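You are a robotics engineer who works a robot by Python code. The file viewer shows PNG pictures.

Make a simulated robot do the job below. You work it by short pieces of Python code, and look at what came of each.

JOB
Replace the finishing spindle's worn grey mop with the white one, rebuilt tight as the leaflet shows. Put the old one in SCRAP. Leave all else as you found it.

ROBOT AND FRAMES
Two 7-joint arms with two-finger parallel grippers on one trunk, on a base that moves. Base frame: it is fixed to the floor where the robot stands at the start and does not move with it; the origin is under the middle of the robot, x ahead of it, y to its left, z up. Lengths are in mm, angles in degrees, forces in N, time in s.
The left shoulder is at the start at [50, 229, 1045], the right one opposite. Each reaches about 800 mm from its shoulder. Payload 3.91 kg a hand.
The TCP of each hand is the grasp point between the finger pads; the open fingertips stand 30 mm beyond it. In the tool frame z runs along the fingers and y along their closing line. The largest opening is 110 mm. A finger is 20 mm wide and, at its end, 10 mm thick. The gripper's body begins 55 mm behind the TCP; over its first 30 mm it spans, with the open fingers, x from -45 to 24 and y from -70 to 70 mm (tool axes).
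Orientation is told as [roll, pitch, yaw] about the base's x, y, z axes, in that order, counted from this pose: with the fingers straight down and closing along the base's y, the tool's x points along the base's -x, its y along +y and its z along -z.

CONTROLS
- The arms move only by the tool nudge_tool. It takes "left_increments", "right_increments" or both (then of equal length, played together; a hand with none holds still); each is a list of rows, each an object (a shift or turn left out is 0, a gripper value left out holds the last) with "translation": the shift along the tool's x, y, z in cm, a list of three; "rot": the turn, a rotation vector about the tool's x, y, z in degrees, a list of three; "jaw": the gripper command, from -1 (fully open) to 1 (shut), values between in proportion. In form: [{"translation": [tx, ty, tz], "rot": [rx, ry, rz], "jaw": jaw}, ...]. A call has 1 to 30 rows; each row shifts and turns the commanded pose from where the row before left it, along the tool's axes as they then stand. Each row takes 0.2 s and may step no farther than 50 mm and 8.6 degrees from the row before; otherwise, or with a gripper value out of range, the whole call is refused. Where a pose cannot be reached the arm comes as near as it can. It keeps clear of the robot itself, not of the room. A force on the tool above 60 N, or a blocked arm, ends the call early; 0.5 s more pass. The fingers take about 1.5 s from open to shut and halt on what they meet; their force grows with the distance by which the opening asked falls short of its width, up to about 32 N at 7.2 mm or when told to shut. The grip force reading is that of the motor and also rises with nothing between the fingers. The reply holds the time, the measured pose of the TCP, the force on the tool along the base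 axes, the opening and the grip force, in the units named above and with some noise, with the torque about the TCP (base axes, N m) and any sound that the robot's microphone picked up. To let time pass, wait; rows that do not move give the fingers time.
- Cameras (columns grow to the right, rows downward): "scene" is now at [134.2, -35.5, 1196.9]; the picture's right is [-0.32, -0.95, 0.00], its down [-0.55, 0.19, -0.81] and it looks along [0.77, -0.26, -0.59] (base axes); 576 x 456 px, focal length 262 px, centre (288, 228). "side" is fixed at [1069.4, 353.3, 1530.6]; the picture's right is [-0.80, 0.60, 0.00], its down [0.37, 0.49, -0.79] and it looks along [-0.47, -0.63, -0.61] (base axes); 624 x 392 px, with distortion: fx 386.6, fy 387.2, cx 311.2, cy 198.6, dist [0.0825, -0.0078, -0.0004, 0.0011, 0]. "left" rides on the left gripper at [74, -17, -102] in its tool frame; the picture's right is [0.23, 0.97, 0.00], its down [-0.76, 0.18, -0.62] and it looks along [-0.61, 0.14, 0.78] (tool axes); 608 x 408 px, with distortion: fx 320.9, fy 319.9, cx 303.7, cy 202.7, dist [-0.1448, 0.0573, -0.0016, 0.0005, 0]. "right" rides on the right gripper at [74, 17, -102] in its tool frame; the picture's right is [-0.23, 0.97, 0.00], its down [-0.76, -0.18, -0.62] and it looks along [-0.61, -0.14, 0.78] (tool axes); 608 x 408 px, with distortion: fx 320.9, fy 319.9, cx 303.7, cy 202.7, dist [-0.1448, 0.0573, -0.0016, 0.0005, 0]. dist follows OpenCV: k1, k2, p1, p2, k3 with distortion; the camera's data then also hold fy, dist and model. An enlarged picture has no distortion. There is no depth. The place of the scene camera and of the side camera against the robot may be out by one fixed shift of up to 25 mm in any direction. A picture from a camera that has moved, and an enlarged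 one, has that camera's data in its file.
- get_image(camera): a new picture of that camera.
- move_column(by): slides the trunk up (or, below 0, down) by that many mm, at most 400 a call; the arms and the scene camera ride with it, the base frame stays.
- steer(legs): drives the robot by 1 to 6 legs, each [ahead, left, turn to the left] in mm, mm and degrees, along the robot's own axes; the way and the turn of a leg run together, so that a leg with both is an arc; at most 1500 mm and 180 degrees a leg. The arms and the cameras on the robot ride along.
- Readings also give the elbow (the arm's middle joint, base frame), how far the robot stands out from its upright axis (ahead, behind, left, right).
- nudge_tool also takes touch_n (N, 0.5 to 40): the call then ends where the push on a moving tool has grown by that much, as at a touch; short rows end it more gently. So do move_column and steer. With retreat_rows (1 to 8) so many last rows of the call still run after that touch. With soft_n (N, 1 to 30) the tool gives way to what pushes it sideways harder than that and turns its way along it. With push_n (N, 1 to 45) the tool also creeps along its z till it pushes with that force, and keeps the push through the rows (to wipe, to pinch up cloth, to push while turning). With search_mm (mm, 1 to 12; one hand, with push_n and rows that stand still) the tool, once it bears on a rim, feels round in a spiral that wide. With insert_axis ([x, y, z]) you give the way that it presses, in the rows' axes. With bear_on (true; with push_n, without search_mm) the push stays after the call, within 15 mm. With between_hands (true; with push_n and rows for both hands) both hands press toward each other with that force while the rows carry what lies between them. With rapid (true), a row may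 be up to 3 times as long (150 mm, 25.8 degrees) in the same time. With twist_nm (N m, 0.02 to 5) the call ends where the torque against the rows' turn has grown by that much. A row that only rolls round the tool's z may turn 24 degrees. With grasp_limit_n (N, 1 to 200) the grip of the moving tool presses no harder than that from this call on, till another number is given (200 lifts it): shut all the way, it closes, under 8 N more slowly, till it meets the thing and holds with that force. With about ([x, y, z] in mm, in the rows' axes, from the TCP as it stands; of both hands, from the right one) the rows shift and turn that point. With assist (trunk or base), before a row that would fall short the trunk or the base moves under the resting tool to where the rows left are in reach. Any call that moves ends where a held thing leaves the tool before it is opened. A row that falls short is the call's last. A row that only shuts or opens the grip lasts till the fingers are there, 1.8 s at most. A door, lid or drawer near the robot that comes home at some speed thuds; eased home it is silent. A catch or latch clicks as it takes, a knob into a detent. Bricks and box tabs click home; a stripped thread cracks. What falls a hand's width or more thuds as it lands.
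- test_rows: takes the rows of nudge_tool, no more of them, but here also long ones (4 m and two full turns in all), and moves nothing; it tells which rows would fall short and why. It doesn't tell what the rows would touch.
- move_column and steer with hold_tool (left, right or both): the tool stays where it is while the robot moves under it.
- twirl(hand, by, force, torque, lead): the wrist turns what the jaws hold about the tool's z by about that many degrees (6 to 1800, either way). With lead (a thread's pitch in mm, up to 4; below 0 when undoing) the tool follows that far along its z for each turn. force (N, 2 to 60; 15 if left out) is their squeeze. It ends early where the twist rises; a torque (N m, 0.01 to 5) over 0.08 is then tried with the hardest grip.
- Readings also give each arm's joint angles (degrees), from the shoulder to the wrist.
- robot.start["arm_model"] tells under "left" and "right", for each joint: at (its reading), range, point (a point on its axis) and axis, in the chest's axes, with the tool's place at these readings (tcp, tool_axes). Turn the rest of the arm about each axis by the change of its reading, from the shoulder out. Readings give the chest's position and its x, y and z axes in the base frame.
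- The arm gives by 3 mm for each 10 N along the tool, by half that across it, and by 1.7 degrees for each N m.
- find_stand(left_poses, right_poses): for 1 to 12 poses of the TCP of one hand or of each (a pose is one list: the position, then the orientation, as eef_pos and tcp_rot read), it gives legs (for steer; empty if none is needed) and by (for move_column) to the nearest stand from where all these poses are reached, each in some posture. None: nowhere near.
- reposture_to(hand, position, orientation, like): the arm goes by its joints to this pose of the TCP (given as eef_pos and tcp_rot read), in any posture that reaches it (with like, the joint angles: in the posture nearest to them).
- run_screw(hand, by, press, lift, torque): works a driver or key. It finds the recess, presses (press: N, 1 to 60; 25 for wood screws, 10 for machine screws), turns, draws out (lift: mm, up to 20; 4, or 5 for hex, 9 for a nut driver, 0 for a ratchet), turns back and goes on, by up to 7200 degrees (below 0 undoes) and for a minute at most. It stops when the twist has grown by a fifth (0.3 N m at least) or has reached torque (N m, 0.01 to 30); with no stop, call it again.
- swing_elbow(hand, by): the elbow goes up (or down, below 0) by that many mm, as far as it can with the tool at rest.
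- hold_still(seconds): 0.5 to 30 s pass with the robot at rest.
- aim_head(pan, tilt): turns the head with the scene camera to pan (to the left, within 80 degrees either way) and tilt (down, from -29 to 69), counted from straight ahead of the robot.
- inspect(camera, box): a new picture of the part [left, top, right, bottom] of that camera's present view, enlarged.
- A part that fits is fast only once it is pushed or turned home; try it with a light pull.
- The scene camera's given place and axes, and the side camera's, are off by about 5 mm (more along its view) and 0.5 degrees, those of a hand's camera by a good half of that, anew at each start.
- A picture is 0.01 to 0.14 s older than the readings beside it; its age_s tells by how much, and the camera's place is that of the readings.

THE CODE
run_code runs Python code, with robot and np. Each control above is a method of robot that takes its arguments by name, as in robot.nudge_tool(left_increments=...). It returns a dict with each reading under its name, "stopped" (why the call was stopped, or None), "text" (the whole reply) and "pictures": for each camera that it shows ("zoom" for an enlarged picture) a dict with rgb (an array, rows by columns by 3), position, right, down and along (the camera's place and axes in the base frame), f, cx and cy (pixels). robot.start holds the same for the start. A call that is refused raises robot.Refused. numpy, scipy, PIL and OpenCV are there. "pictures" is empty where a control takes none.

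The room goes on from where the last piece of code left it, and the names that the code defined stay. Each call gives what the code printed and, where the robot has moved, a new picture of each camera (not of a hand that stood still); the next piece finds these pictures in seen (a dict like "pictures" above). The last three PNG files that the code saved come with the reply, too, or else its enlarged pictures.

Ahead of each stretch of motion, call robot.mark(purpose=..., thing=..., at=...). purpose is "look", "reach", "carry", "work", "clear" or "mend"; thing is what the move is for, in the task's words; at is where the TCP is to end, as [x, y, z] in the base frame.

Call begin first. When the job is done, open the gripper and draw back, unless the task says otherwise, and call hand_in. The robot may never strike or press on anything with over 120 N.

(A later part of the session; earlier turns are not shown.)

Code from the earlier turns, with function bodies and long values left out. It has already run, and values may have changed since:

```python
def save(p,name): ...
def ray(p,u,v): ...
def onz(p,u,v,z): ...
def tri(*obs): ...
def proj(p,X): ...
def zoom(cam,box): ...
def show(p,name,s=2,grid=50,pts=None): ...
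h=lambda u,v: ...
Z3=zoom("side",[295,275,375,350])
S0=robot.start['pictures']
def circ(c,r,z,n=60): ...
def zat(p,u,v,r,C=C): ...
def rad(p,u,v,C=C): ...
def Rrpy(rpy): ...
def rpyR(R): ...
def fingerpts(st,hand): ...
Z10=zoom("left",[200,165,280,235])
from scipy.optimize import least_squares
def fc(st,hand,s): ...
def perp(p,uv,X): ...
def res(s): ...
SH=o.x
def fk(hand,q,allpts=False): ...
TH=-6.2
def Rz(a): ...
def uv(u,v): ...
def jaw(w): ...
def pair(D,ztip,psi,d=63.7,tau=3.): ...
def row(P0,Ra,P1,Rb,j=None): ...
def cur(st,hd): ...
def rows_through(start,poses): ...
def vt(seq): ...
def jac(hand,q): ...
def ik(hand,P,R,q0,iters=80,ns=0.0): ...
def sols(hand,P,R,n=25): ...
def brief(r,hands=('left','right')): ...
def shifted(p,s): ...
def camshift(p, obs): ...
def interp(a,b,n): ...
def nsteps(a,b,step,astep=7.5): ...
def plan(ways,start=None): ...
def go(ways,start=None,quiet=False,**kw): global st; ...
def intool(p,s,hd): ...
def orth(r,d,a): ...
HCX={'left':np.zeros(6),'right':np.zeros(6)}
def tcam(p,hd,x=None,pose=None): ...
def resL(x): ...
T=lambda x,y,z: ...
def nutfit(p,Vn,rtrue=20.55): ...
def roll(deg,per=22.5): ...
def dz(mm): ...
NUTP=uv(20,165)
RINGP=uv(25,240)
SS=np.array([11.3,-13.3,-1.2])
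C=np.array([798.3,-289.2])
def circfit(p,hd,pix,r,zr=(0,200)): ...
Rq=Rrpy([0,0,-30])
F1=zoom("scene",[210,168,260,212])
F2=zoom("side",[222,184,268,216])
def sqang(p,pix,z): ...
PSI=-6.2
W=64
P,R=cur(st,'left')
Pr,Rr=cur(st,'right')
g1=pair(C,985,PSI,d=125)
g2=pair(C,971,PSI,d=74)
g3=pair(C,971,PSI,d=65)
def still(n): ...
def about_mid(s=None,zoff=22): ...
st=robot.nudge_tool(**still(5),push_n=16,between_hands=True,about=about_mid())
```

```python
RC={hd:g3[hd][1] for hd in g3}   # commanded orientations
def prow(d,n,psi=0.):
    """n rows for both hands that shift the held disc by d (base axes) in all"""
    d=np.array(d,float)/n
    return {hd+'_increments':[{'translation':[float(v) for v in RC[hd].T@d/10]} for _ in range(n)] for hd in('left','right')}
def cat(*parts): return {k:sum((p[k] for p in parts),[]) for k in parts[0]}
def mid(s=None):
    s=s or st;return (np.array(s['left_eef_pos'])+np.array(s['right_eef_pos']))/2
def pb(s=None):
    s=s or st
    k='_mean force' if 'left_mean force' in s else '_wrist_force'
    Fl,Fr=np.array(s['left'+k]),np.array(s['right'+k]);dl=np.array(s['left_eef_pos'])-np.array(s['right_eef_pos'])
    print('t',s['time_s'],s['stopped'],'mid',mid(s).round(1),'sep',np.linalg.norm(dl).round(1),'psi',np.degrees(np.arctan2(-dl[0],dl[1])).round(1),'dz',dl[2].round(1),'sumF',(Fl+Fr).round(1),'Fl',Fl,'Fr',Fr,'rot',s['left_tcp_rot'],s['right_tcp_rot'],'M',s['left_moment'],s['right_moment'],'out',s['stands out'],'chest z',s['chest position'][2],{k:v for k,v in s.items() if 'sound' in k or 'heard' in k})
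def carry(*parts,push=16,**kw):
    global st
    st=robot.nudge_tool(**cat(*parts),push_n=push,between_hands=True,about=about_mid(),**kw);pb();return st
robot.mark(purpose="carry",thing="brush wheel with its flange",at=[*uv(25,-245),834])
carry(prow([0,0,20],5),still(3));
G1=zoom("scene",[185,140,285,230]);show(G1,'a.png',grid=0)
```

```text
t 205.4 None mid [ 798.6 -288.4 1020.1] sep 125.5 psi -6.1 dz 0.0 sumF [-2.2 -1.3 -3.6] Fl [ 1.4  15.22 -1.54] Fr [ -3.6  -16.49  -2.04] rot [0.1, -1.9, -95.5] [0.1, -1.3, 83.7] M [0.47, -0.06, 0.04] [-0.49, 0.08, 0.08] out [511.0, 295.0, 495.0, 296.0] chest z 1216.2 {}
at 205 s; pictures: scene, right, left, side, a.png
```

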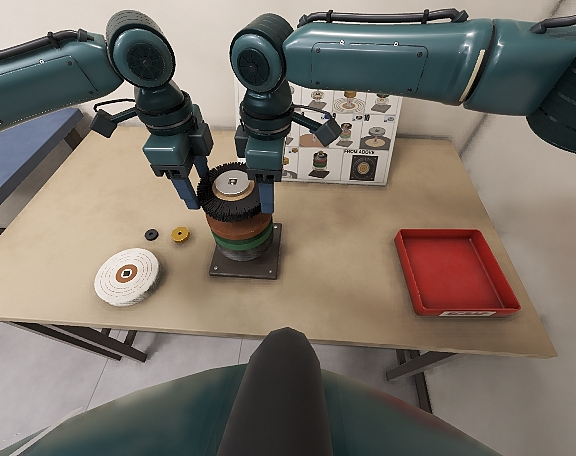

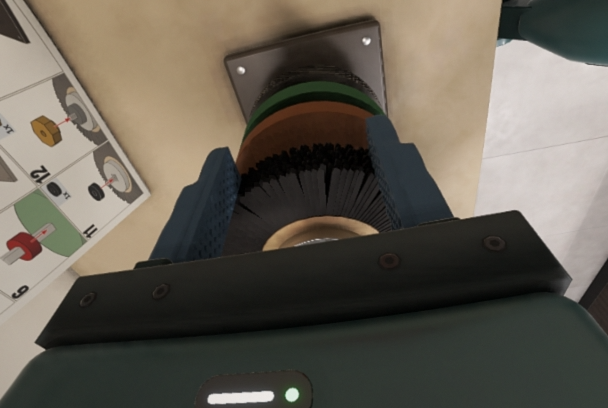

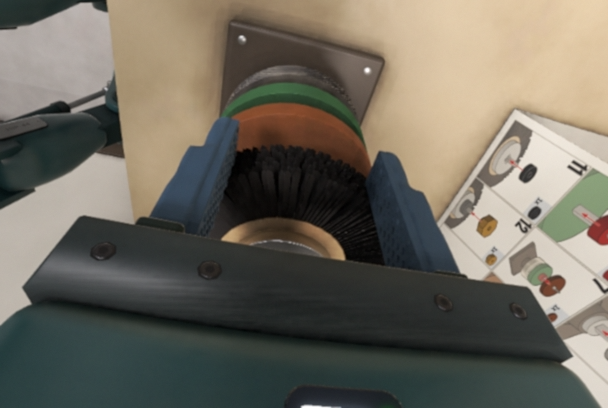

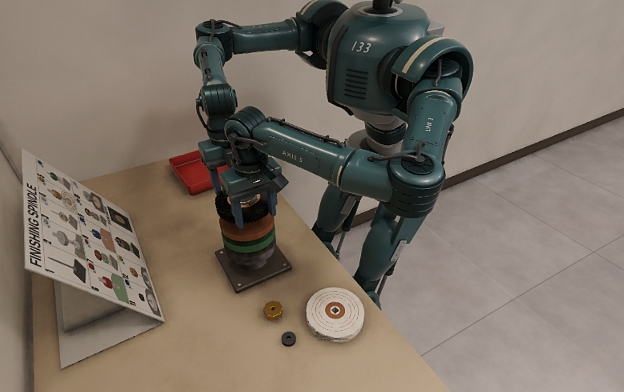

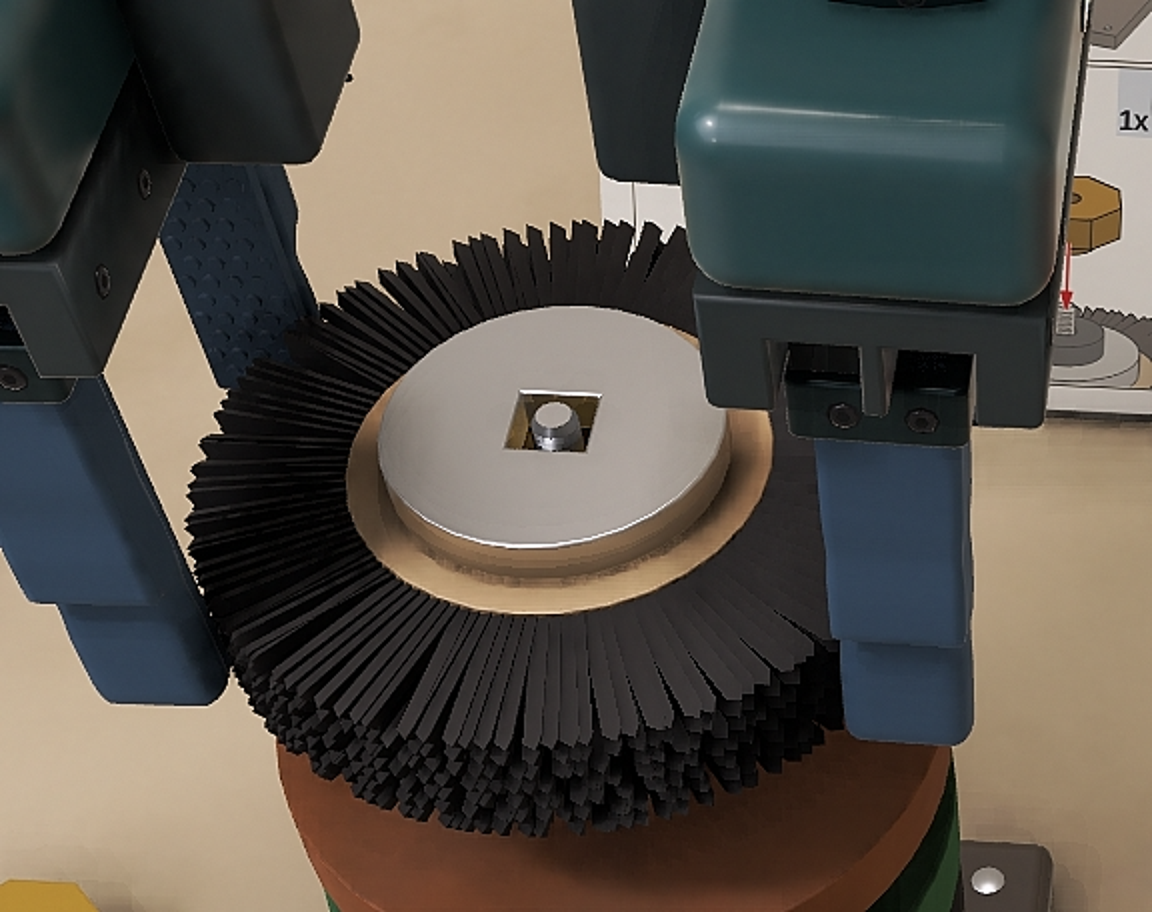

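```python
def touv(X): return (Rz(-TH)@np.array([X[0]-C[0],X[1]-C[1],0]))[:2]
s=shifted(S0['side'],SS)
Wz=shifted(zoom("side",[430,100,624,222]),SS);show(Wz,'a.png')
for u,v in [(319,240),(400,209),(500,168)]: print(touv(onz(s,u,v,0)).round())
print('robot',touv([341.8,-352.9]).round())
for n,X in dict(FL=(617,-624),BL=(798.6,-631.6),BR=(790.4,-810.1),FR=(608,-805.6),tableFR=(531.8,-860.8),white=(721.6,-26.7)).items(): print(n,touv(np.array(X)+SS[:2]).round())
```

```text
[-626. -687.]
[-1202.  -669.]
[-2097.  -669.]
robot [-447. -113.]
FL [-131. -364.]
BL [  50. -352.]
BR [  61. -531.]
FR [-121. -546.]
tableFR [-191. -609.]
white [-92. 241.]
at 205 s; pictures: a.png
```

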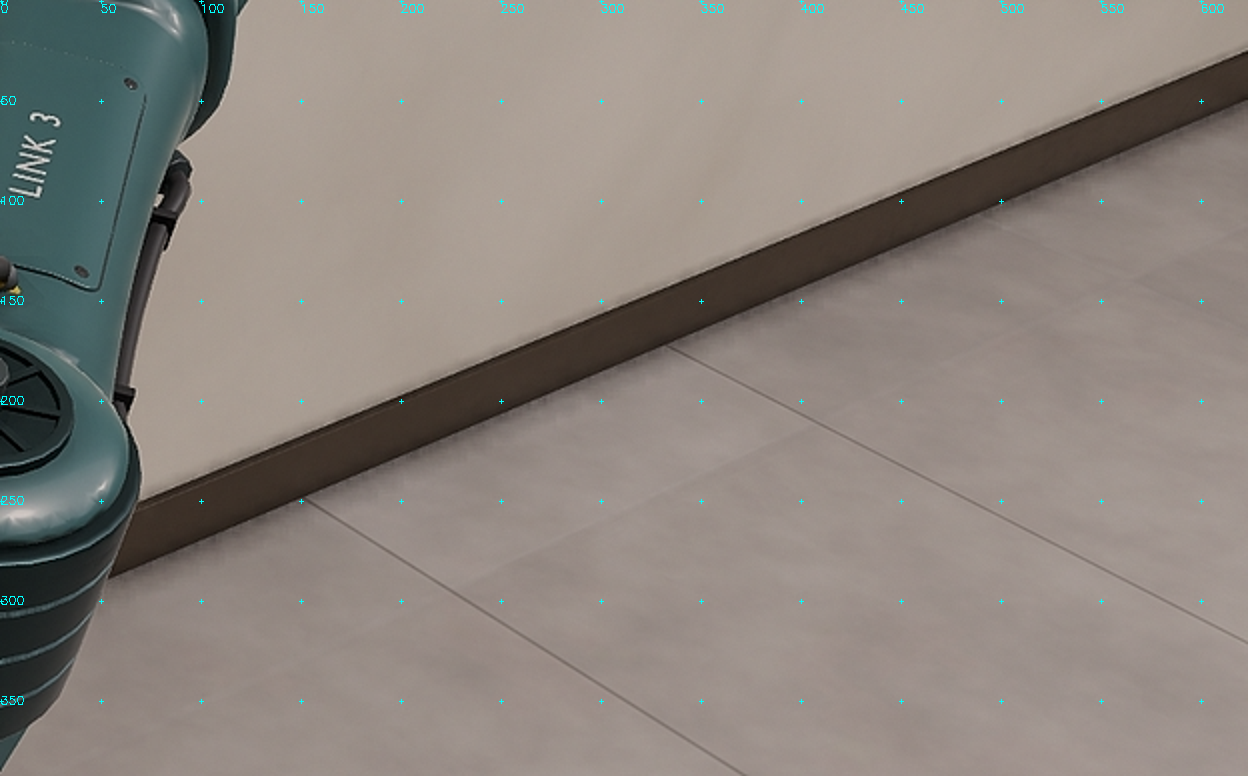

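```python
SPOT={'brush':uv(25,-255),'brown':uv(-118,-263),'green':uv(-124,-120)}
def ease(d,n):
    """smooth start and end"""
    t=np.arange(n+1)/n;s=np.diff(0.5*t+0.5*(1-np.cos(np.pi*t))/2)
    return cat(*[prow(np.array(d)*k,1) for k in s])
def curve(pts,n):
    """rows along a rounded polyline (relative points), eased"""
    P=np.vstack([np.zeros(3),np.array(pts,float)])
    L=np.r_[0,np.cumsum(np.linalg.norm(np.diff(P,axis=0),axis=1))]
    t=np.arange(n+1)/n;s=(0.4*t+0.6*(1-np.cos(np.pi*t))/2)*L[-1]
    Q=np.stack([np.interp(s,L,P[:,k]) for k in range(3)],1)
    return cat(*[prow(d,1) for d in np.diff(Q,axis=0)])
D=np.r_[SPOT['brush']-C,0]
LIFT={}
carry(prow([0,0,44],6),still(2));LIFT['brush']=dict(st)
rows=curve([D*0.8+[0,0,2],D*0.95+[0,0,-15],D+[0,0,-50],D+[0,0,-218]],28)
print(robot.test_rows(**rows)['text'])
carry(rows,still(2));
```

```text
t 207.2 None mid [ 799.2 -287.6 1064.8] sep 126.3 psi -5.4 dz 1.8 sumF [-0.4 -0.5 -2.6] Fl [ 1.81 16.17 -1.31] Fr [ -2.18 -16.72  -1.33] rot [0.1, -1.8, -95.6] [0.1, -1.5, 83.6] M [0.51, -0.07, -0.01] [-0.44, 0.09, 0.08] out [511.0, 295.0, 495.0, 295.0] chest z 1216.2 {}
every row is in reach
t 213.4 None mid [ 796.5 -546.5  847.3] sep 79.1 psi -7.7 dz 1.2 sumF [ 0.5  0.1 -0.4] Fl [-0.04 17.22  0.41] Fr [  0.57 -17.15  -0.86] rot [0.3, -4.5, -95.9] [0.0, -4.0, 83.1] M [-1.06, 0.08, -0.1] [1.05, -0.03, -0.07] out [537.0, 295.0, 295.0, 474.0] chest z 1216.2 {'heard': 'thud'}
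at 213 s; pictures: scene, right, left, side
```

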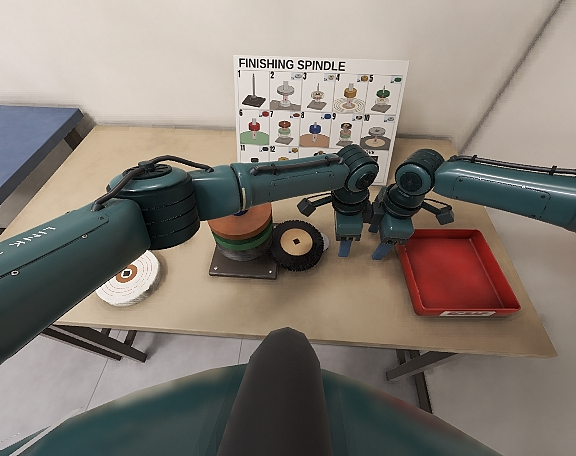

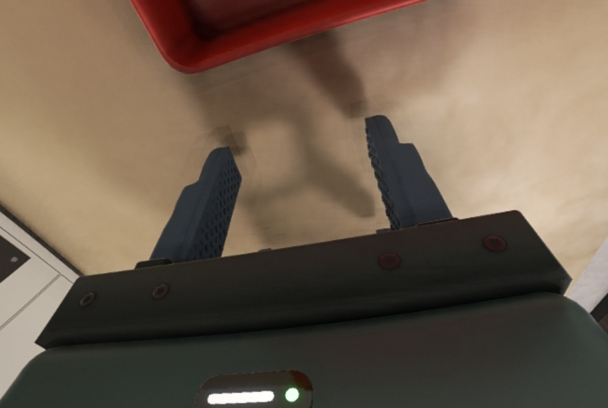

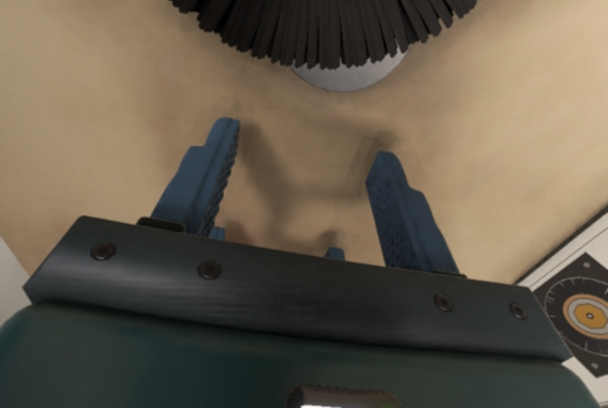

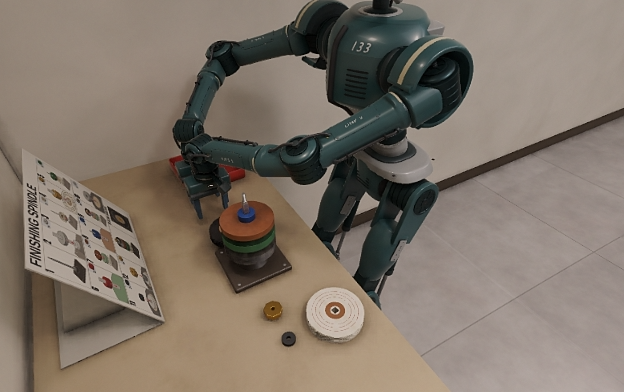

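```python
print(st['text'])
H1=zoom("scene",[255,205,345,285]);show(H1,'a.png')
H2=zoom("side",[185,185,295,265]);show(H2,'b.png')
H3=zoom("left",[160,0,490,160]);show(H3,'c.png')
```

```text
time_s: 213.4
left_eef_pos: [801.8, -507.3, 847.9]
left_tcp_rot: [0.3, -4.5, -95.9]
left_wrist_force: [0.7, 18.3, 1.8]
left_mean force: [-0.04, 17.22, 0.41]
left_moment: [-1.06, 0.08, -0.1]
left_gripper_width: 64.3
left_grip_force: 0.2
left_joint angles: [66.3, -8.2, -87.8, 53.1, 69.6, -76.3, -27.2]
left_elbow: [679.0, -221.2, 1095.5]
right_eef_pos: [791.2, -585.7, 846.7]
right_tcp_rot: [0.0, -4.0, 83.1]
right_wrist_force: [0.8, -17.6, -0.6]
right_mean force: [0.57, -17.15, -0.86]
right_moment: [1.05, -0.03, -0.07]
right_gripper_width: 63.6
right_grip_force: 0.0
right_joint angles: [71.4, 38.9, -95.9, 87.9, 78.3, -69.0, -38.4]
right_elbow: [578.2, -790.4, 1134.6]
left joints allow a turn about the tool's z of: [140.0, -130.0]
right joints allow a turn about the tool's z of: [140.0, -130.0]
trunk travel left (down, up): [-438.0, 65.0]
robot x, y, heading: [341.8, -352.9, -6.4]
stands out: [537.0, 295.0, 295.0, 474.0]
chest position: [334.6, -350.5, 1216.2]
chest axes: [[0.9939, -0.1106, 0.0], [0.1106, 0.9939, 0.0], [0.0, 0.0, 1.0]]
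head pan, tilt: [4.0, 53.9]
heard: thud
at 213 s; pictures: a.png, b.png, c.png
```

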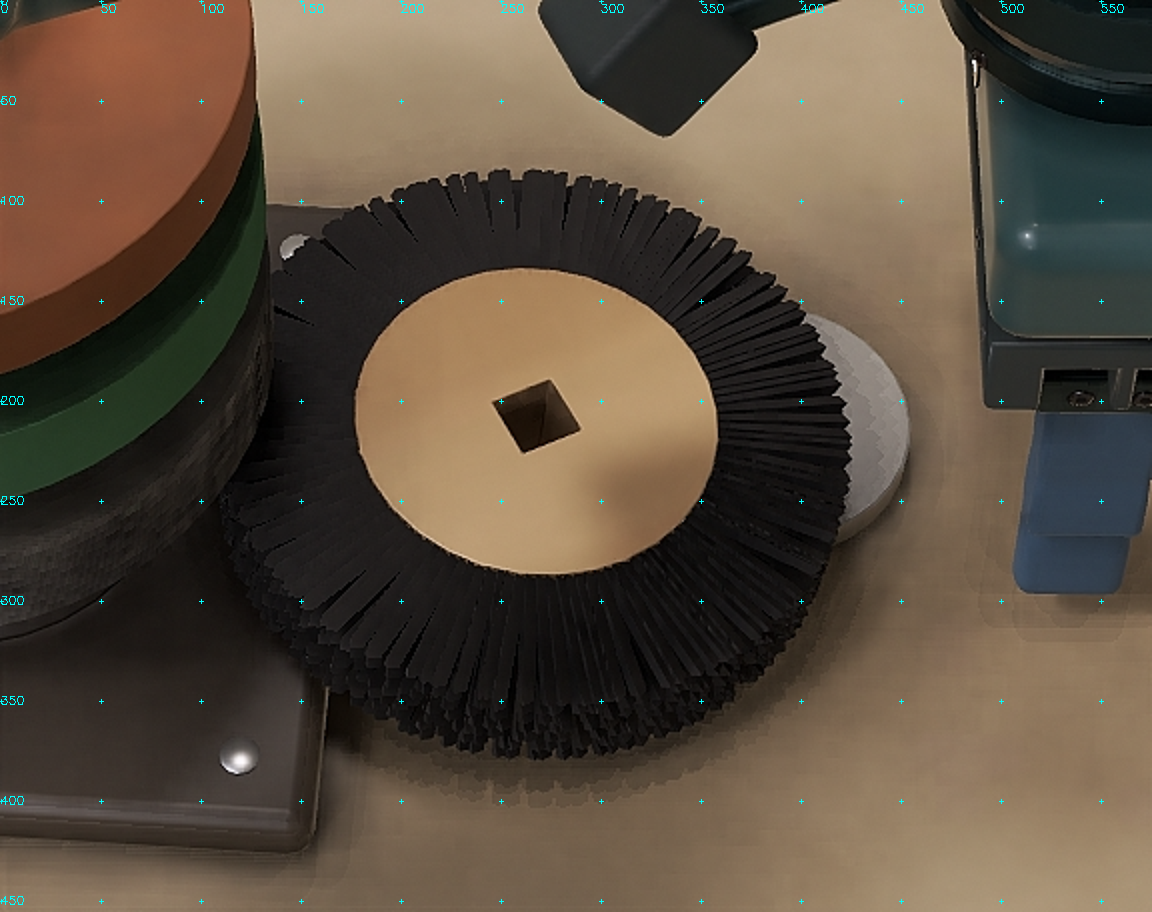

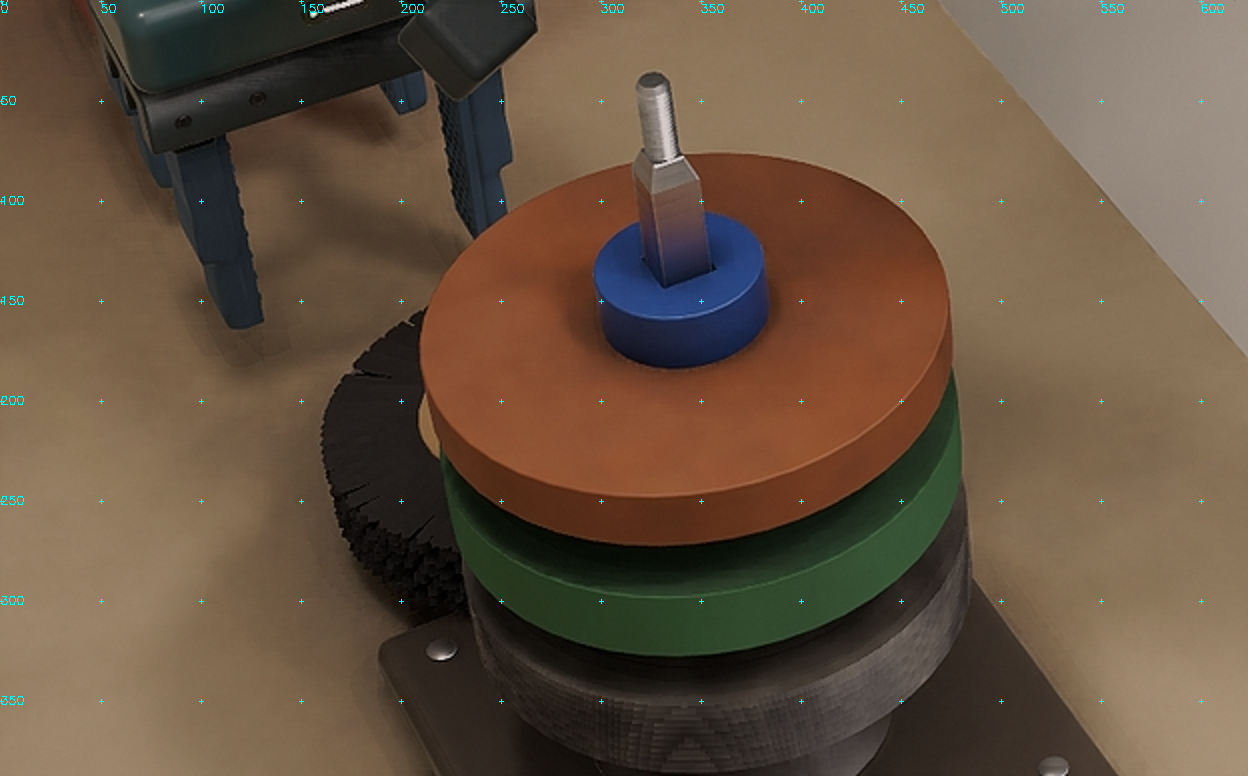

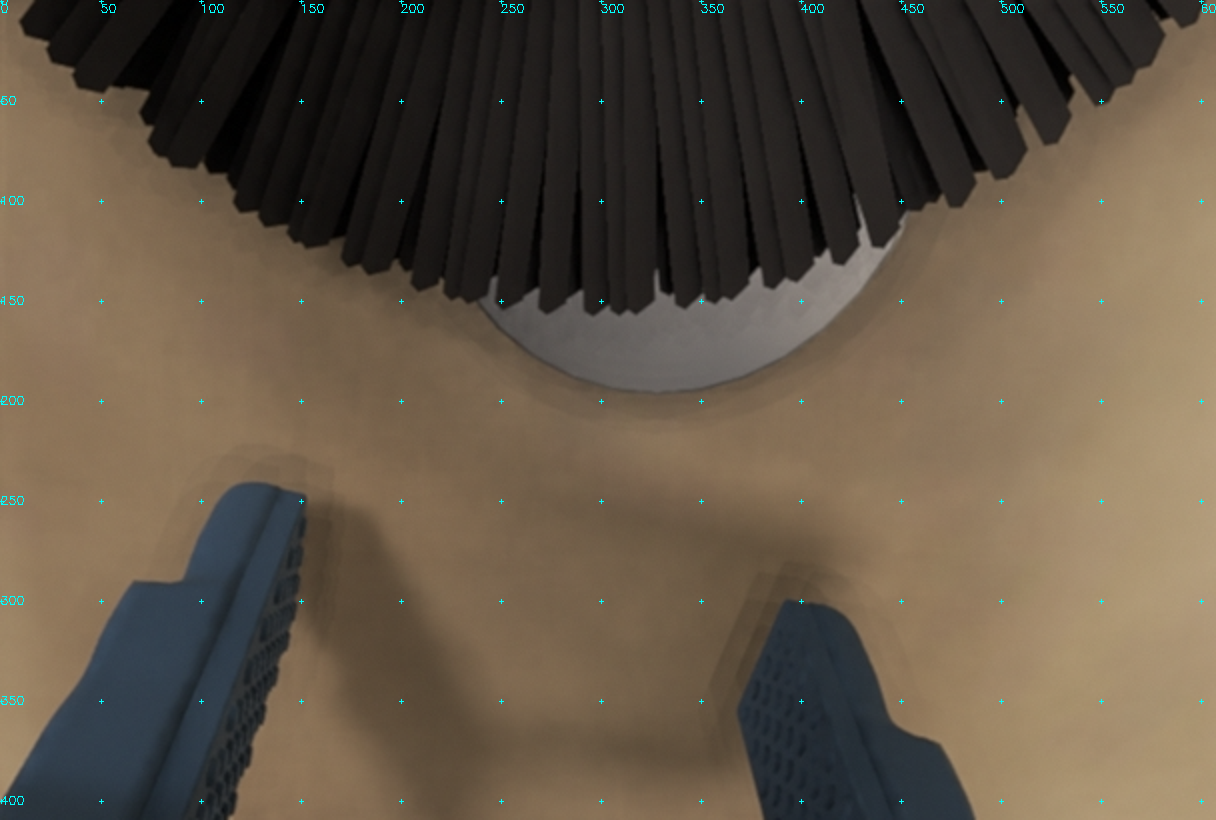

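```python
h1=shifted(H1,SH);h2=shifted(H2,SS)
# brush pose: fit to hub circle (r=36) and rim in the scene, rim in side and left cameras
lp=tcam(H3,'left',pose=cur(st,'left'))
def planehit(p,uvp,c,n):
    o,d=ray(p,*uvp);return o+d*((c-o)@n)/(d@n)
hub=[(355,410),(718,425),(525,268),(545,575),(400,310),(660,310),(410,525),(670,530)]
rim1=[(540,170),(740,240),(850,430),(400,188),(330,220)]
rim2=[(322,440),(350,372),(420,311)]
rim3=[(100,92),(310,247),(605,316),(880,246),(1100,103)]
def rb(x):
    c=x[:3];n=np.array([x[3],x[4],1.]);n/=np.linalg.norm(n)
    r=[np.linalg.norm(planehit(h1,h(*q),c,n)-c)-36 for q in hub]
    r+=[np.linalg.norm(planehit(h1,h(*q),c,n)-c)-62.5 for q in rim1]
    r+=[np.linalg.norm(planehit(h2,h(*q),c,n)-c)-62.5 for q in rim2]
    r+=[np.linalg.norm(planehit(lp,h(*q),c,n)-c)-62.5 for q in rim3]
    return np.array(r)
o=least_squares(rb,[800,-400,835,0,0]);print(o.x.round(3),o.fun.round(1),touv(o.x[:2]).round(1));BR=o.x
print(sqang(h1,[(492,402),(550,379),(581,428),(523,453)],BR[2]))
def fl(x): return np.array([np.linalg.norm(onz(p,*h(*q),808)[:2]-x)-29 for p,q in [(lp,(480,303)),(lp,(560,370)),(lp,(660,392)),(lp,(800,345)),(lp,(903,225)),(h1,(808,314)),(h1,(909,420)),(h1,(880,495))]])
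o=least_squares(fl,[800,-440]);print(o.x.round(1),o.fun.round(1),touv(o.x).round(1));FLP=o.x
for n,(u,v,r_) in dict(bluetop=(672,319,16),bluebot=(674,367,16),browntop=(655,496,62.5),brownbot=(657,545,62.5),greentop=(665,597,62.5),greenbot=(668,656,62.5)).items(): print(n,zat(h2,*h(u,v),r_,C))
print(rad(h2,*h(594,275),C),rad(h2,*h(766,258),C),rad(h2,*h(660,157),C),rad(h2,*h(667,178),C))
```

```text
[ 7.90533e+02 -4.03587e+02  8.31372e+02 -3.30000e-02 -3.00000e-02] [ 0.4  0.6 -0.1  0.2  1.1  0.8 -0.1  0.5 -1.4 -0.6  0.7 -0.2  0.9 -1.5
 -1.5  1.  -1.5 -0.4  0.6  1.1  1.5] [   4.6 -114.6]
(array([ 790.6, -403.7,  831.4]), 23.9, np.float64(13.3))
[ 806.5 -453.4] [-2.6 -1.2  0.2  1.5  2.  -3.3  1.4  2.7] [  25.9 -162.4]
bluetop 962.8
bluebot 948.1
browntop 951.0
brownbot 935.9
greentop 919.6
greenbot 900.5
(19.1, 966.5) (20.6, 964.6) (0.5, 997.8) (0.4, 991.5)
at 213 s; pictures: none, as the robot has not moved
```

```python
def boxpts(x0,x1,y0,y1,z0,z1,s=6):
    g=np.stack(np.meshgrid(*[np.linspace(a,b,max(2,int(abs(b-a)/s)+1)) for a,b in((x0,x1),(y0,y1),(z0,z1))],indexing='ij'),-1)
    m=np.zeros(g.shape[:3],bool);m[[0,-1]]=True;m[:,[0,-1]]=True;m[:,:,[0,-1]]=True
    return g[m]
def sph(c,r,n=120):
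    i=np.arange(n)+.5;ph=np.arccos(1-2*i/n);t=np.pi*(1+5**.5)*i
    return np.array(c)+r*np.stack([np.cos(t)*np.sin(ph),np.sin(t)*np.sin(ph),np.cos(ph)],1)
def handpts(hd,w):
    s=-1 if hd=='left' else 1
    d={'finger':np.vstack([boxpts(-10,10,k*w/2,k*(w/2+10),0,30,4) for k in(-1,1)]+[boxpts(-10,10,k*w/2,k*(w/2+14),-55,0,5) for k in(-1,1)]),
       'body':np.vstack([boxpts(-24,24,-66,66,-112,-55),boxpts(-45,-24,-20,20,-108,-55)]),
       'cam':np.vstack([sph((82,s*19,-112),28),sph((60,s*14,-135),22)]),
       'wrist':np.vstack([sph((0,0,-135),42),sph((0,0,-190),55)])}
    return d
def sdcyl(X,c,r,z0,z1):
    a=np.linalg.norm(X[:,:2]-c,axis=1)-r;b=np.maximum(z0-X[:,2],X[:,2]-z1)
    return np.where((a>0)&(b>0),np.hypot(a,b),np.maximum(a,b))
def sdbox(X,u0,u1,v0,v1,z0,z1):
    U=(X[:,:2]-C)@Rz(TH)[:2,:2];q=np.stack([np.maximum(u0-U[:,0],U[:,0]-u1),np.maximum(v0-U[:,1],U[:,1]-v1),np.maximum(z0-X[:,2],X[:,2]-z1)],1)
    return np.linalg.norm(np.maximum(q,0),axis=1)+np.minimum(q.max(1),0)
OB={'table':lambda X:sdbox(X,-191,510,-609,610,770,800.8),'plate':lambda X:sdbox(X,-71,71,-71,71,800,813.5),
    'shaft':lambda X:sdcyl(X,C,8.5,800,1020),'stack':lambda X:sdcyl(X,C,62.5,858,951),'spacer':lambda X:sdcyl(X,C,20,858,967),
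    'trayL':lambda X:sdbox(X,-133,53,-366,-350,800,838),'trayF':lambda X:sdbox(X,-133,-118,-548,-360,800,838),'trayR':lambda X:sdbox(X,-123,63,-548,-529,800,838),'trayB':lambda X:sdbox(X,48,63,-533,-350,800,838),
    'leaflet':lambda X:sdbox(X,232,500,-360,70,800,1100),'wall':lambda X:sdbox(X,-3000,900,-900,-680,0,2500),
    'white':lambda X:sdcyl(X,uv(-92,241),62.5,800,826),'nut':lambda X:sdcyl(X,NUTP,21,800,821),'ring':lambda X:sdcyl(X,RINGP,15,800,809)}
def clear(ways,start=None,w=None,lim=15,skip=(),step=15):
    hands=[hd for hd in('left','right') if any(hd in k for k in ways)]
    now={hd:(start[hd] if start and hd in start else cur(st,hd)) for hd in('left','right')};best={}
    ww={hd:(w or st[hd+'_gripper_width']) for hd in now}
    for i,k in enumerate(ways):
        ww.update(k.get('w',{}))
        n=max(nsteps(now[hd],k.get(hd,now[hd]),step) for hd in hands)
        tr={hd:interp(now[hd],k.get(hd,now[hd]),n) for hd in now};HP={hd:handpts(hd,ww[hd]) for hd in now}
        for j in range(n):
            W_={hd:{pn:tr[hd][j][0]+X@tr[hd][j][1].T for pn,X in HP[hd].items()} for hd in now}
            for hd in hands:
                for pn,X in W_[hd].items():
                    for on,f in OB.items():
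                        if on in skip:continue
                        dd=f(X).min();key=(hd,pn,on)
                        if dd<best.get(key,(lim,))[0]:best[key]=(round(float(dd),1),i)
            from scipy.spatial import cKDTree
            dd=cKDTree(np.vstack(list(W_['left'].values()))).query(np.vstack(list(W_['right'].values())))[0].min()
            if dd<best.get('hands',(40,))[0]:best['hands']=(round(float(dd),1),i)
        now={hd:tr[hd][-1] for hd in now}
    return best
BC=np.array([790.5,-403.6]);M0=mid()[:2]
cs={hd:(cur(st,hd)[0]-0.15*np.array(st[hd+'_mean force']),RC[hd]) for hd in RC}
ways=[{**pair(M0,830,PSI,d=52,tau=4),'step':8},{**pair(M0+[0,5],880,PSI+30,d=66,tau=8),'step':18},{**pair(M0+[-2,55],890,PSI+70,d=74,tau=13),'step':20},{**pair(BC,862,PSI+90,d=74,tau=15),'step':20}]
nxt=[pair(BC,818,PSI+90,d=72,tau=15),pair(BC,818,PSI+90,d=62,tau=15)]
print(clear(ways+nxt,cs,w=70,lim=25))
a=plan(ways,cs);print(len(a['left_increments']));print(robot.test_rows(**a)['text'])
seq=ways+nxt+[pair(BC,830,PSI+90,d=62,tau=15),pair(uv(25,-262),830,PSI+90,d=62,tau=15),pair(uv(25,-262),830,PSI+60,d=62,tau=15),pair(uv(25,-262),808,PSI+60,d=62,tau=15)]
print(vt(seq)['text'])
```

```text
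{('left', 'finger', 'table'): (14.6, 4), ('right', 'finger', 'table'): (14.6, 4), 'hands': (6.9, 0), ('left', 'cam', 'stack'): (24.3, 0), ('right', 'cam', 'leaflet'): (9.6, 3), ('left', 'body', 'stack'): (11.8, 5), ('left', 'finger', 'plate'): (1.9, 5), ('right', 'finger', 'plate'): (3.3, 5), ('left', 'finger', 'stack'): (24.5, 5), ('right', 'body', 'stack'): (19.0, 5)}
20
every row is in reach
right hand would fall short: row 5 (row 5: joint 2, 4 at its end (1 is at the shoulder); short by 11.0 mm and 0.0 degrees; another posture of the arm reaches the last pose; with assist the robot looks for a place from which the rows are in reach)
at 213 s; pictures: scene, side
```

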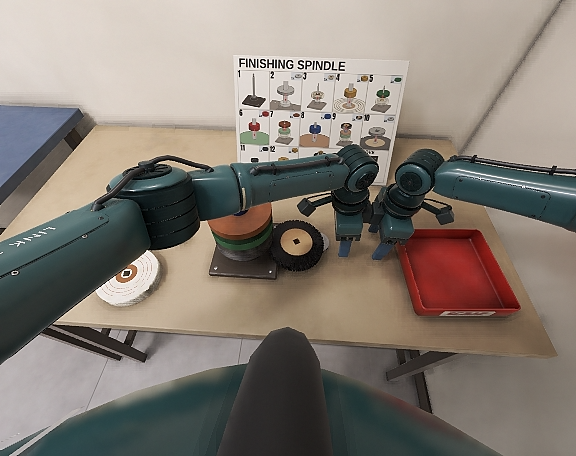

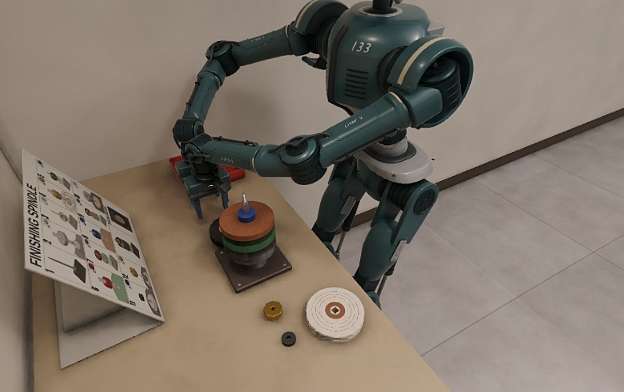

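```python
def pair2(D,ztip,psi,d,tl,tr): return {'left':pair(D,ztip,psi,d,tl)['left'],'right':pair(D,ztip,psi,d,tr)['right']}
SPOT={'brush':uv(25,-268),'brown':uv(-118,-278),'green':uv(-126,-140)}
ways=[{**pair(M0,830,PSI,d=52,tau=4),'step':8},{**pair2(M0+[0,5],880,PSI+30,66,8,6),'step':18,'w':{'left':70,'right':70}},{**pair2(M0+[-2,55],885,PSI+70,72,13,7),'step':20},{**pair2(BC,848,PSI+90,71,15,7),'step':20}]
nxt=[pair2(BC,818,PSI+90,71,15,7),pair2(BC,818,PSI+90,61,15,7)]
more=[pair2(BC,830,PSI+90,61,15,7),pair2(SPOT['brush'],830,PSI+60,61,15,7),pair2(SPOT['brush'],808,PSI+60,61,15,7)]
print(clear(ways+nxt+more,cs,w=70,lim=25))
t=vt(ways+nxt+more)['text'];print(t)
if 'every row' in t:
    robot.mark(purpose="mend",thing="fallen brush wheel",at=[*BC,848])
    go(ways,cs)
    I1=zoom("scene",[235,185,365,300]);show(I1,'a.png')
```

```text
{('left', 'finger', 'table'): (4.6, 8), ('right', 'finger', 'table'): (6.0, 8), 'hands': (6.9, 0), ('left', 'cam', 'stack'): (24.3, 0), ('left', 'body', 'stack'): (11.0, 5), ('right', 'body', 'stack'): (8.8, 6), ('left', 'finger', 'plate'): (1.9, 5), ('right', 'finger', 'plate'): (3.8, 5), ('left', 'finger', 'stack'): (22.8, 6), ('right', 'finger', 'trayL'): (8.0, 8), ('right', 'finger', 'trayB'): (3.1, 8)}
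every row is in reach
t 217.9 stopped: None
  left [709.7, -396.1, 875.8] [-0.1, -15.5, -6.1] F [0.1, 0.9, 0.2] M [0.02, -0.01, 0.01] w 70.5 g 0.0 q [54.7, 16.0, -84.2, 107.2, 40.8, -94.5, 86.9] el [663.7, -89.7, 1041.3]
  right [863.9, -404.3, 880.2] [0.0, -7.2, 173.7] F [-0.1, 0.0, -0.3] M [-0.04, -0.03, -0.01] w 69.7 g 0.0 q [76.2, -1.4, -95.8, 46.0, 89.1, -81.3, -132.4] el [659.9, -591.0, 1137.9]
  chest [334.3, -350.0, 1216.2] base [341.8, -352.9, -6.5] out [647.0, 295.0, 347.0, 295.0]
  extra {"left joints allow a turn about the tool's z of": [290.0, -120.0], "right joints allow a turn about the tool's z of": [300.0, -40.0]}
at 218 s; pictures: scene, right, left, side, a.png
```

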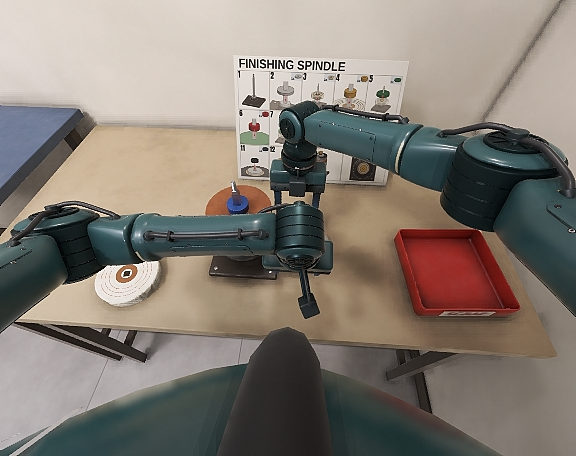

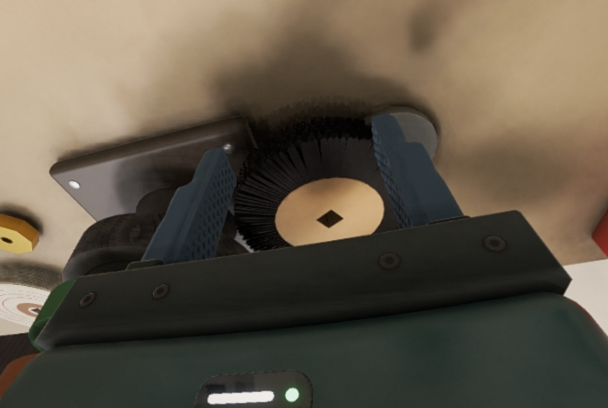

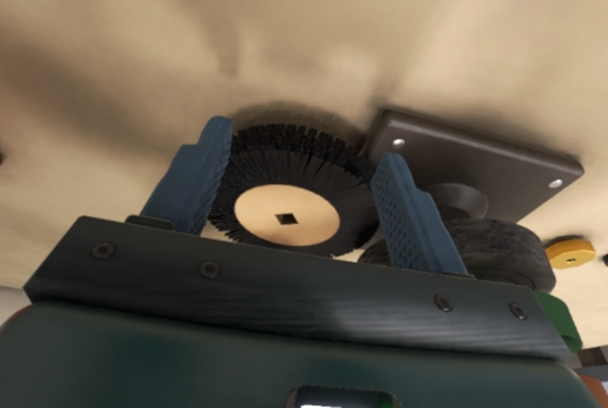

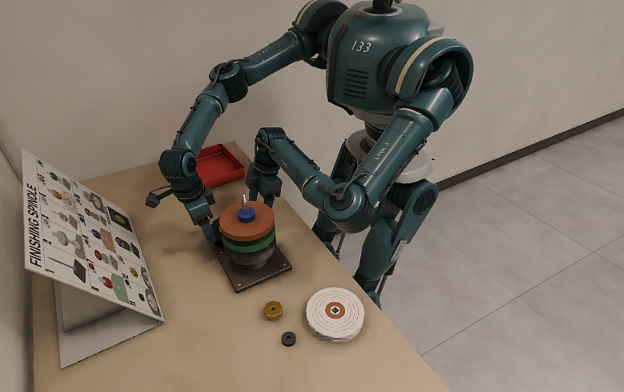

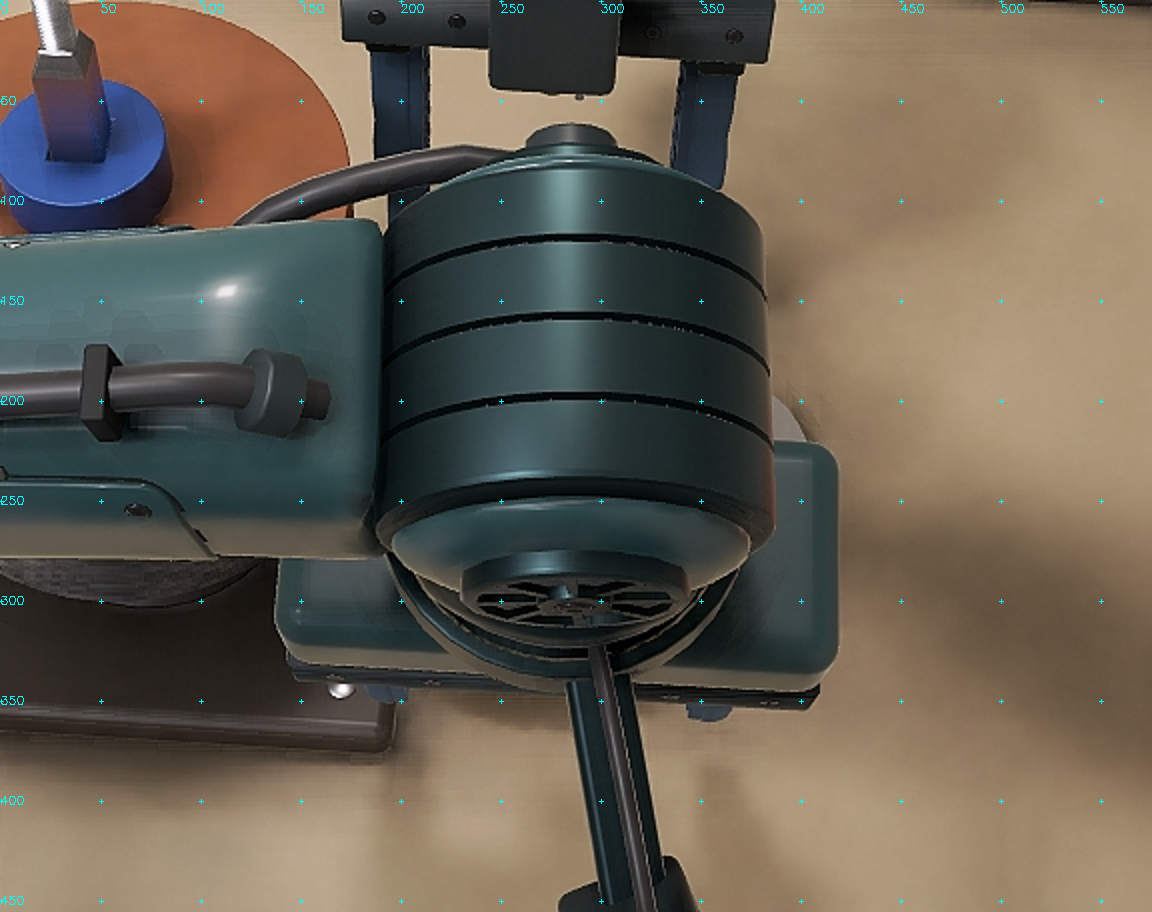

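```python
J1=zoom("right",[195,100,425,255]);show(J1,'a.png')
J2=zoom("left",[185,100,425,262]);show(J2,'b.png')
```

```text
at 218 s; pictures: a.png, b.png
```

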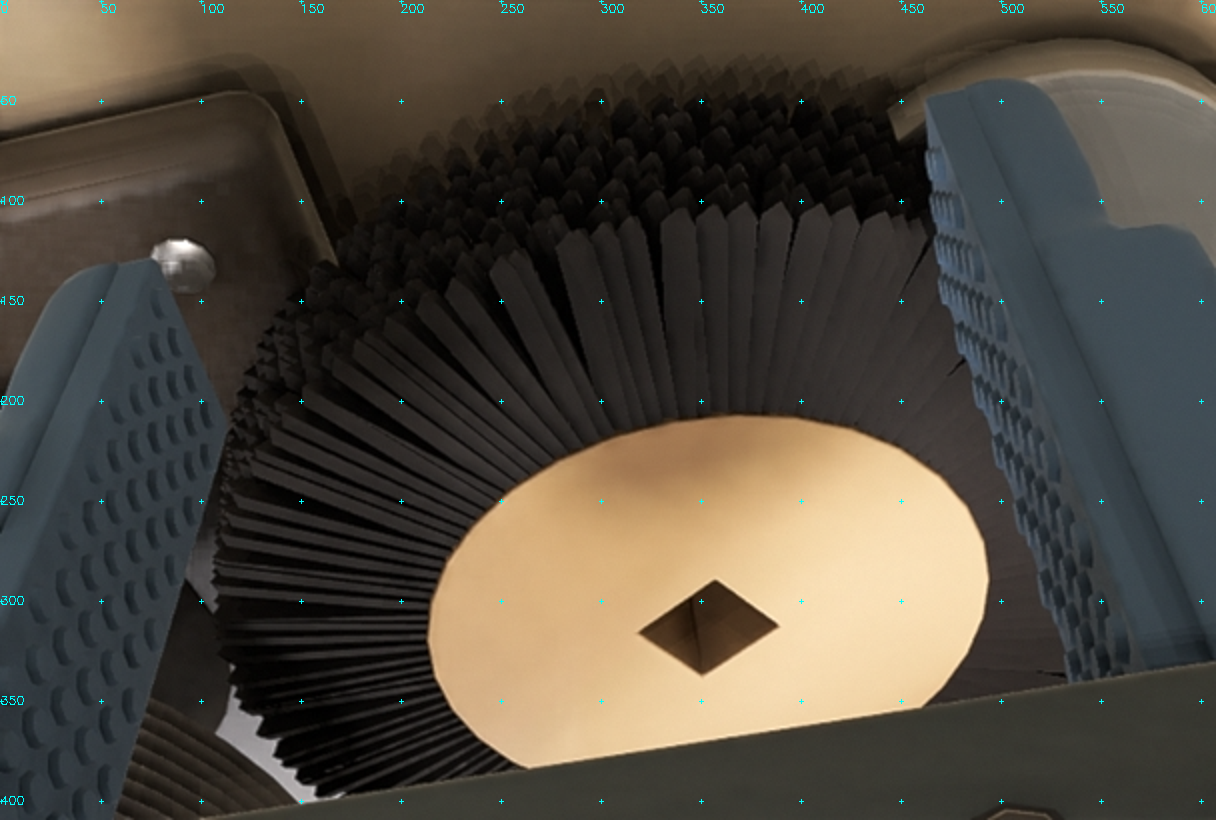

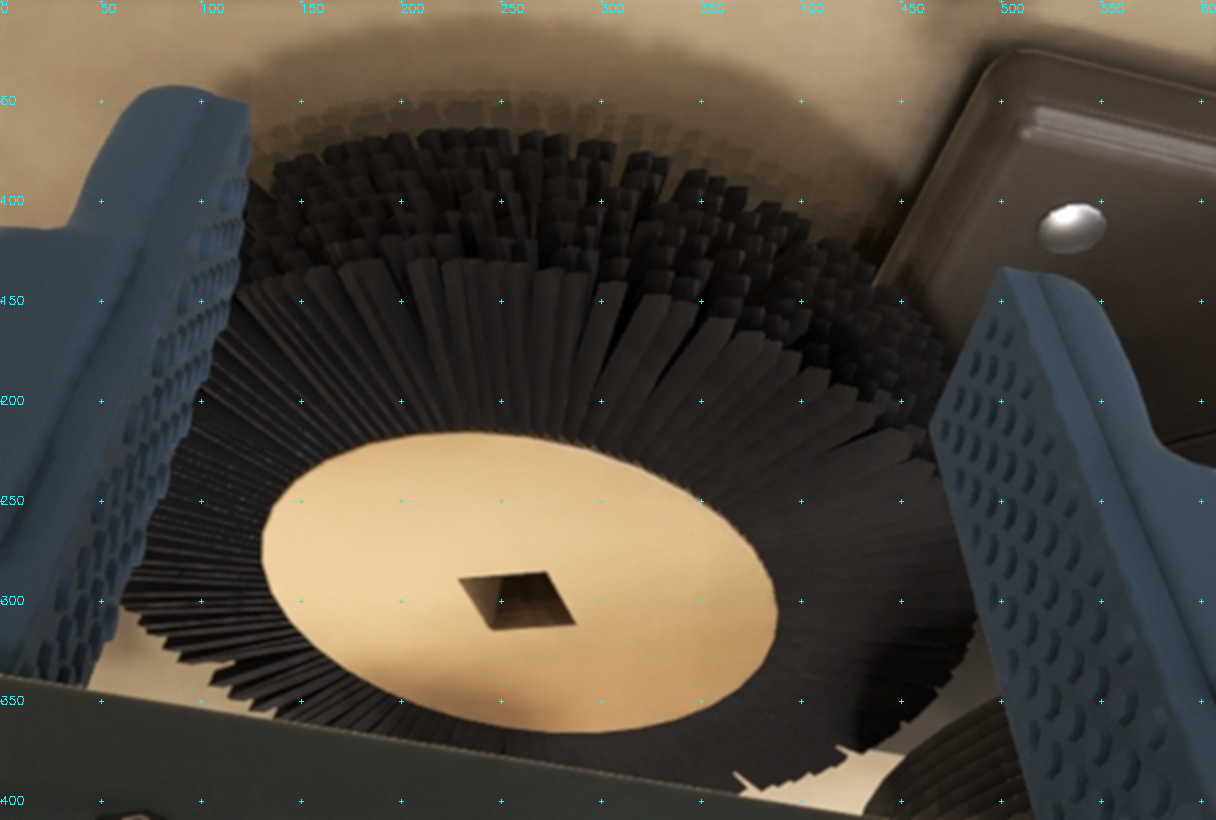

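```python
obsR=[(J1,h(153,259),(1,-1,69.7)),(J1,h(226,421),(-1,-1,69.7)),(J1,h(924,97),(1,1,69.7))]
p0=robot.start['pictures']['right']
obsR+=[(p0,(185.5,156.5),(1,-1,110.3)),(p0,(200.5,186),(-1,-1,110.3)),(p0,(415.5,108),(1,1,110.3))]
def resR(x):
    return np.concatenate([perp(tcam(p,'right',x[:6]),uv_,np.array([sx*(10-0.84),sy*(w/2+0.39),30]))/0.3 for p,uv_,(sx,sy,w) in obsR]+[x[:3]/3,x[3:6]/0.3])
o=least_squares(resR,np.zeros(6));print(o.x.round(2),(o.fun[:18]*.3).reshape(-1,3).round(1));HCX['right']=o.x
j1=tcam(J1,'right',pose=cur(st,'right'));j2=tcam(J2,'left',pose=cur(st,'left'))
print(tri((j1,*h(709,629)),(j2,*h(518,601))))
def rb(x):
    c=x[:3];n=np.array([x[3],x[4],1.]);n/=np.linalg.norm(n)
    r=[np.linalg.norm(planehit(j1,h(*q),c,n)-c)-x[5] for q in [(428,640),(500,496),(750,415),(930,470),(988,580),(922,708),(528,768)]]
    r+=[np.linalg.norm(planehit(j2,h(*q),c,n)-c)-x[5] for q in [(261,550),(330,460),(470,432),(700,497),(778,615),(720,700),(590,733),(400,698)]]
    return np.array(r)
o=least_squares(rb,[790,-400,835,0,0,36]);print(o.x.round(3),o.fun.round(1));BR=o.x
print(sqang(j1,[(638,633),(715,579),(780,626),(702,676)],BR[2]),sqang(j2,[(458,578),(546,571),(577,625),(493,631)],BR[2]))
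print('screws',onz(j1,*h(184,266),814.7).round(1),onz(j2,*h(1072,228),814.7).round(1),uv(60,-60).round(1),uv(-60,-60).round(1))
```

```text
[-1.33  2.16 -2.83  0.07 -0.06 -0.14] [[-0.2  0.3  0. ]
 [ 0.   0.1  0.1]
 [ 0.1 -0.1  0. ]
 [-0.  -0.2 -0.1]
 [ 0.  -0.1 -0. ]
 [ 0.   0.1 -0. ]]
(array([ 791.6, -401.4,  837.3]), [0.6, 0.6])
[ 7.91625e+02 -4.01295e+02  8.37304e+02 -7.00000e-03 -5.00000e-02
  3.55620e+01] [ 0.5  0.6 -0.2 -0.6 -0.5 -0.1  0.5  0.6  0.4  0.2 -0.3 -0.8 -0.5  0.
  0.2]
(array([ 791.4, -400.7,  837.3]), 26.1, np.float64(13.0)) (array([ 791.6, -401.9,  837.3]), 21.9, np.float64(12.9))
screws [ 851.  -355.2  814.7] [ 732.7 -343.1  814.7] [ 851.5 -355.3] [ 732.2 -342.4]
at 218 s; pictures: none, as the robot has not moved
```

```python
BC=np.array([791.6,-401.4])
k1=pair2(BC,820,PSI+90,65,15,7);k2=pair2(BC,820,PSI+90,60,15,7)
ways=[{**pair2(BC,838,PSI+90,67,15,7),'w':{'left':82,'right':82},'step':6},{**k1,'step':6},{**k2,'step':3}]
print(clear(ways,lim=15))
robot.mark(purpose="mend",thing="fallen brush wheel",at=[*BC,850])
go(ways,touch_n=6,quiet=True);pb()
def both(**k): return {'left_increments':[dict(k)],'right_increments':[dict(k)]}
st=robot.nudge_tool(**cat(both(jaw=1),still(3)),grasp_limit_n=14);brief(st);pb()
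```

```text
{('left', 'body', 'stack'): (8.1, 2), ('right', 'body', 'stack'): (7.1, 2), ('left', 'finger', 'plate'): (3.9, 1), ('right', 'finger', 'plate'): (5.8, 2)}
t 220.2 None mid [ 789.8 -402.8  850.2] sep 132.5 psi 83.7 dz 0.6 sumF [-1.4  1.8 -0.8] Fl [-1.   1.1 -0.5] Fr [-0.4  0.7 -0.3] rot [-0.3, -14.9, -6.1] [-0.1, -6.7, 173.8] M [0.01, -0.01, 0.04] [-0.02, -0.01, 0.06] out [638.0, 295.0, 348.0, 295.0] chest z 1217.9 {}
t 226.0 stopped: None
  left [715.2, -395.8, 848.4] [0.1, -12.8, -6.5] F [-18.2, 1.5, 0.3] M [0.05, 0.5, 0.09] w 0.1 g 19.2 q [53.4, 15.9, -85.3, 102.1, 41.8, -90.2, 83.9] el [661.6, -92.1, 1037.3]
  right [863.4, -411.8, 850.8] [0.0, -5.0, 173.3] F [17.7, -2.2, -0.3] M [-0.02, -0.5, -0.1] w 0.1 g 0.1 q [73.1, -0.3, -96.3, 46.8, 85.5, -77.4, -131.4] el [657.6, -596.7, 1124.9]
  chest [335.8, -351.0, 1217.8] base [341.8, -352.9, -6.4] out [643.0, 295.0, 346.0, 295.0]
  extra {'left_mean force': [-13.48, 1.32, 0.13], 'right_mean force': [13.51, -1.41, -0.21], "left joints allow a turn about the tool's z of": [290.0, -130.0], "right joints allow a turn about the tool's z of": [300.0, -40.0]}
t 226.0 None mid [ 789.3 -403.8  849.6] sep 149.1 psi 83.8 dz -2.4 sumF [ 0.  -0.1 -0.1] Fl [-13.48   1.32   0.13] Fr [13.51 -1.41 -0.21] rot [0.1, -12.8, -6.5] [0.0, -5.0, 173.3] M [0.05, 0.5, 0.09] [-0.02, -0.5, -0.1] out [643.0, 295.0, 346.0, 295.0] chest z 1217.8 {}
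at 226 s; pictures: scene, right, left, side
```

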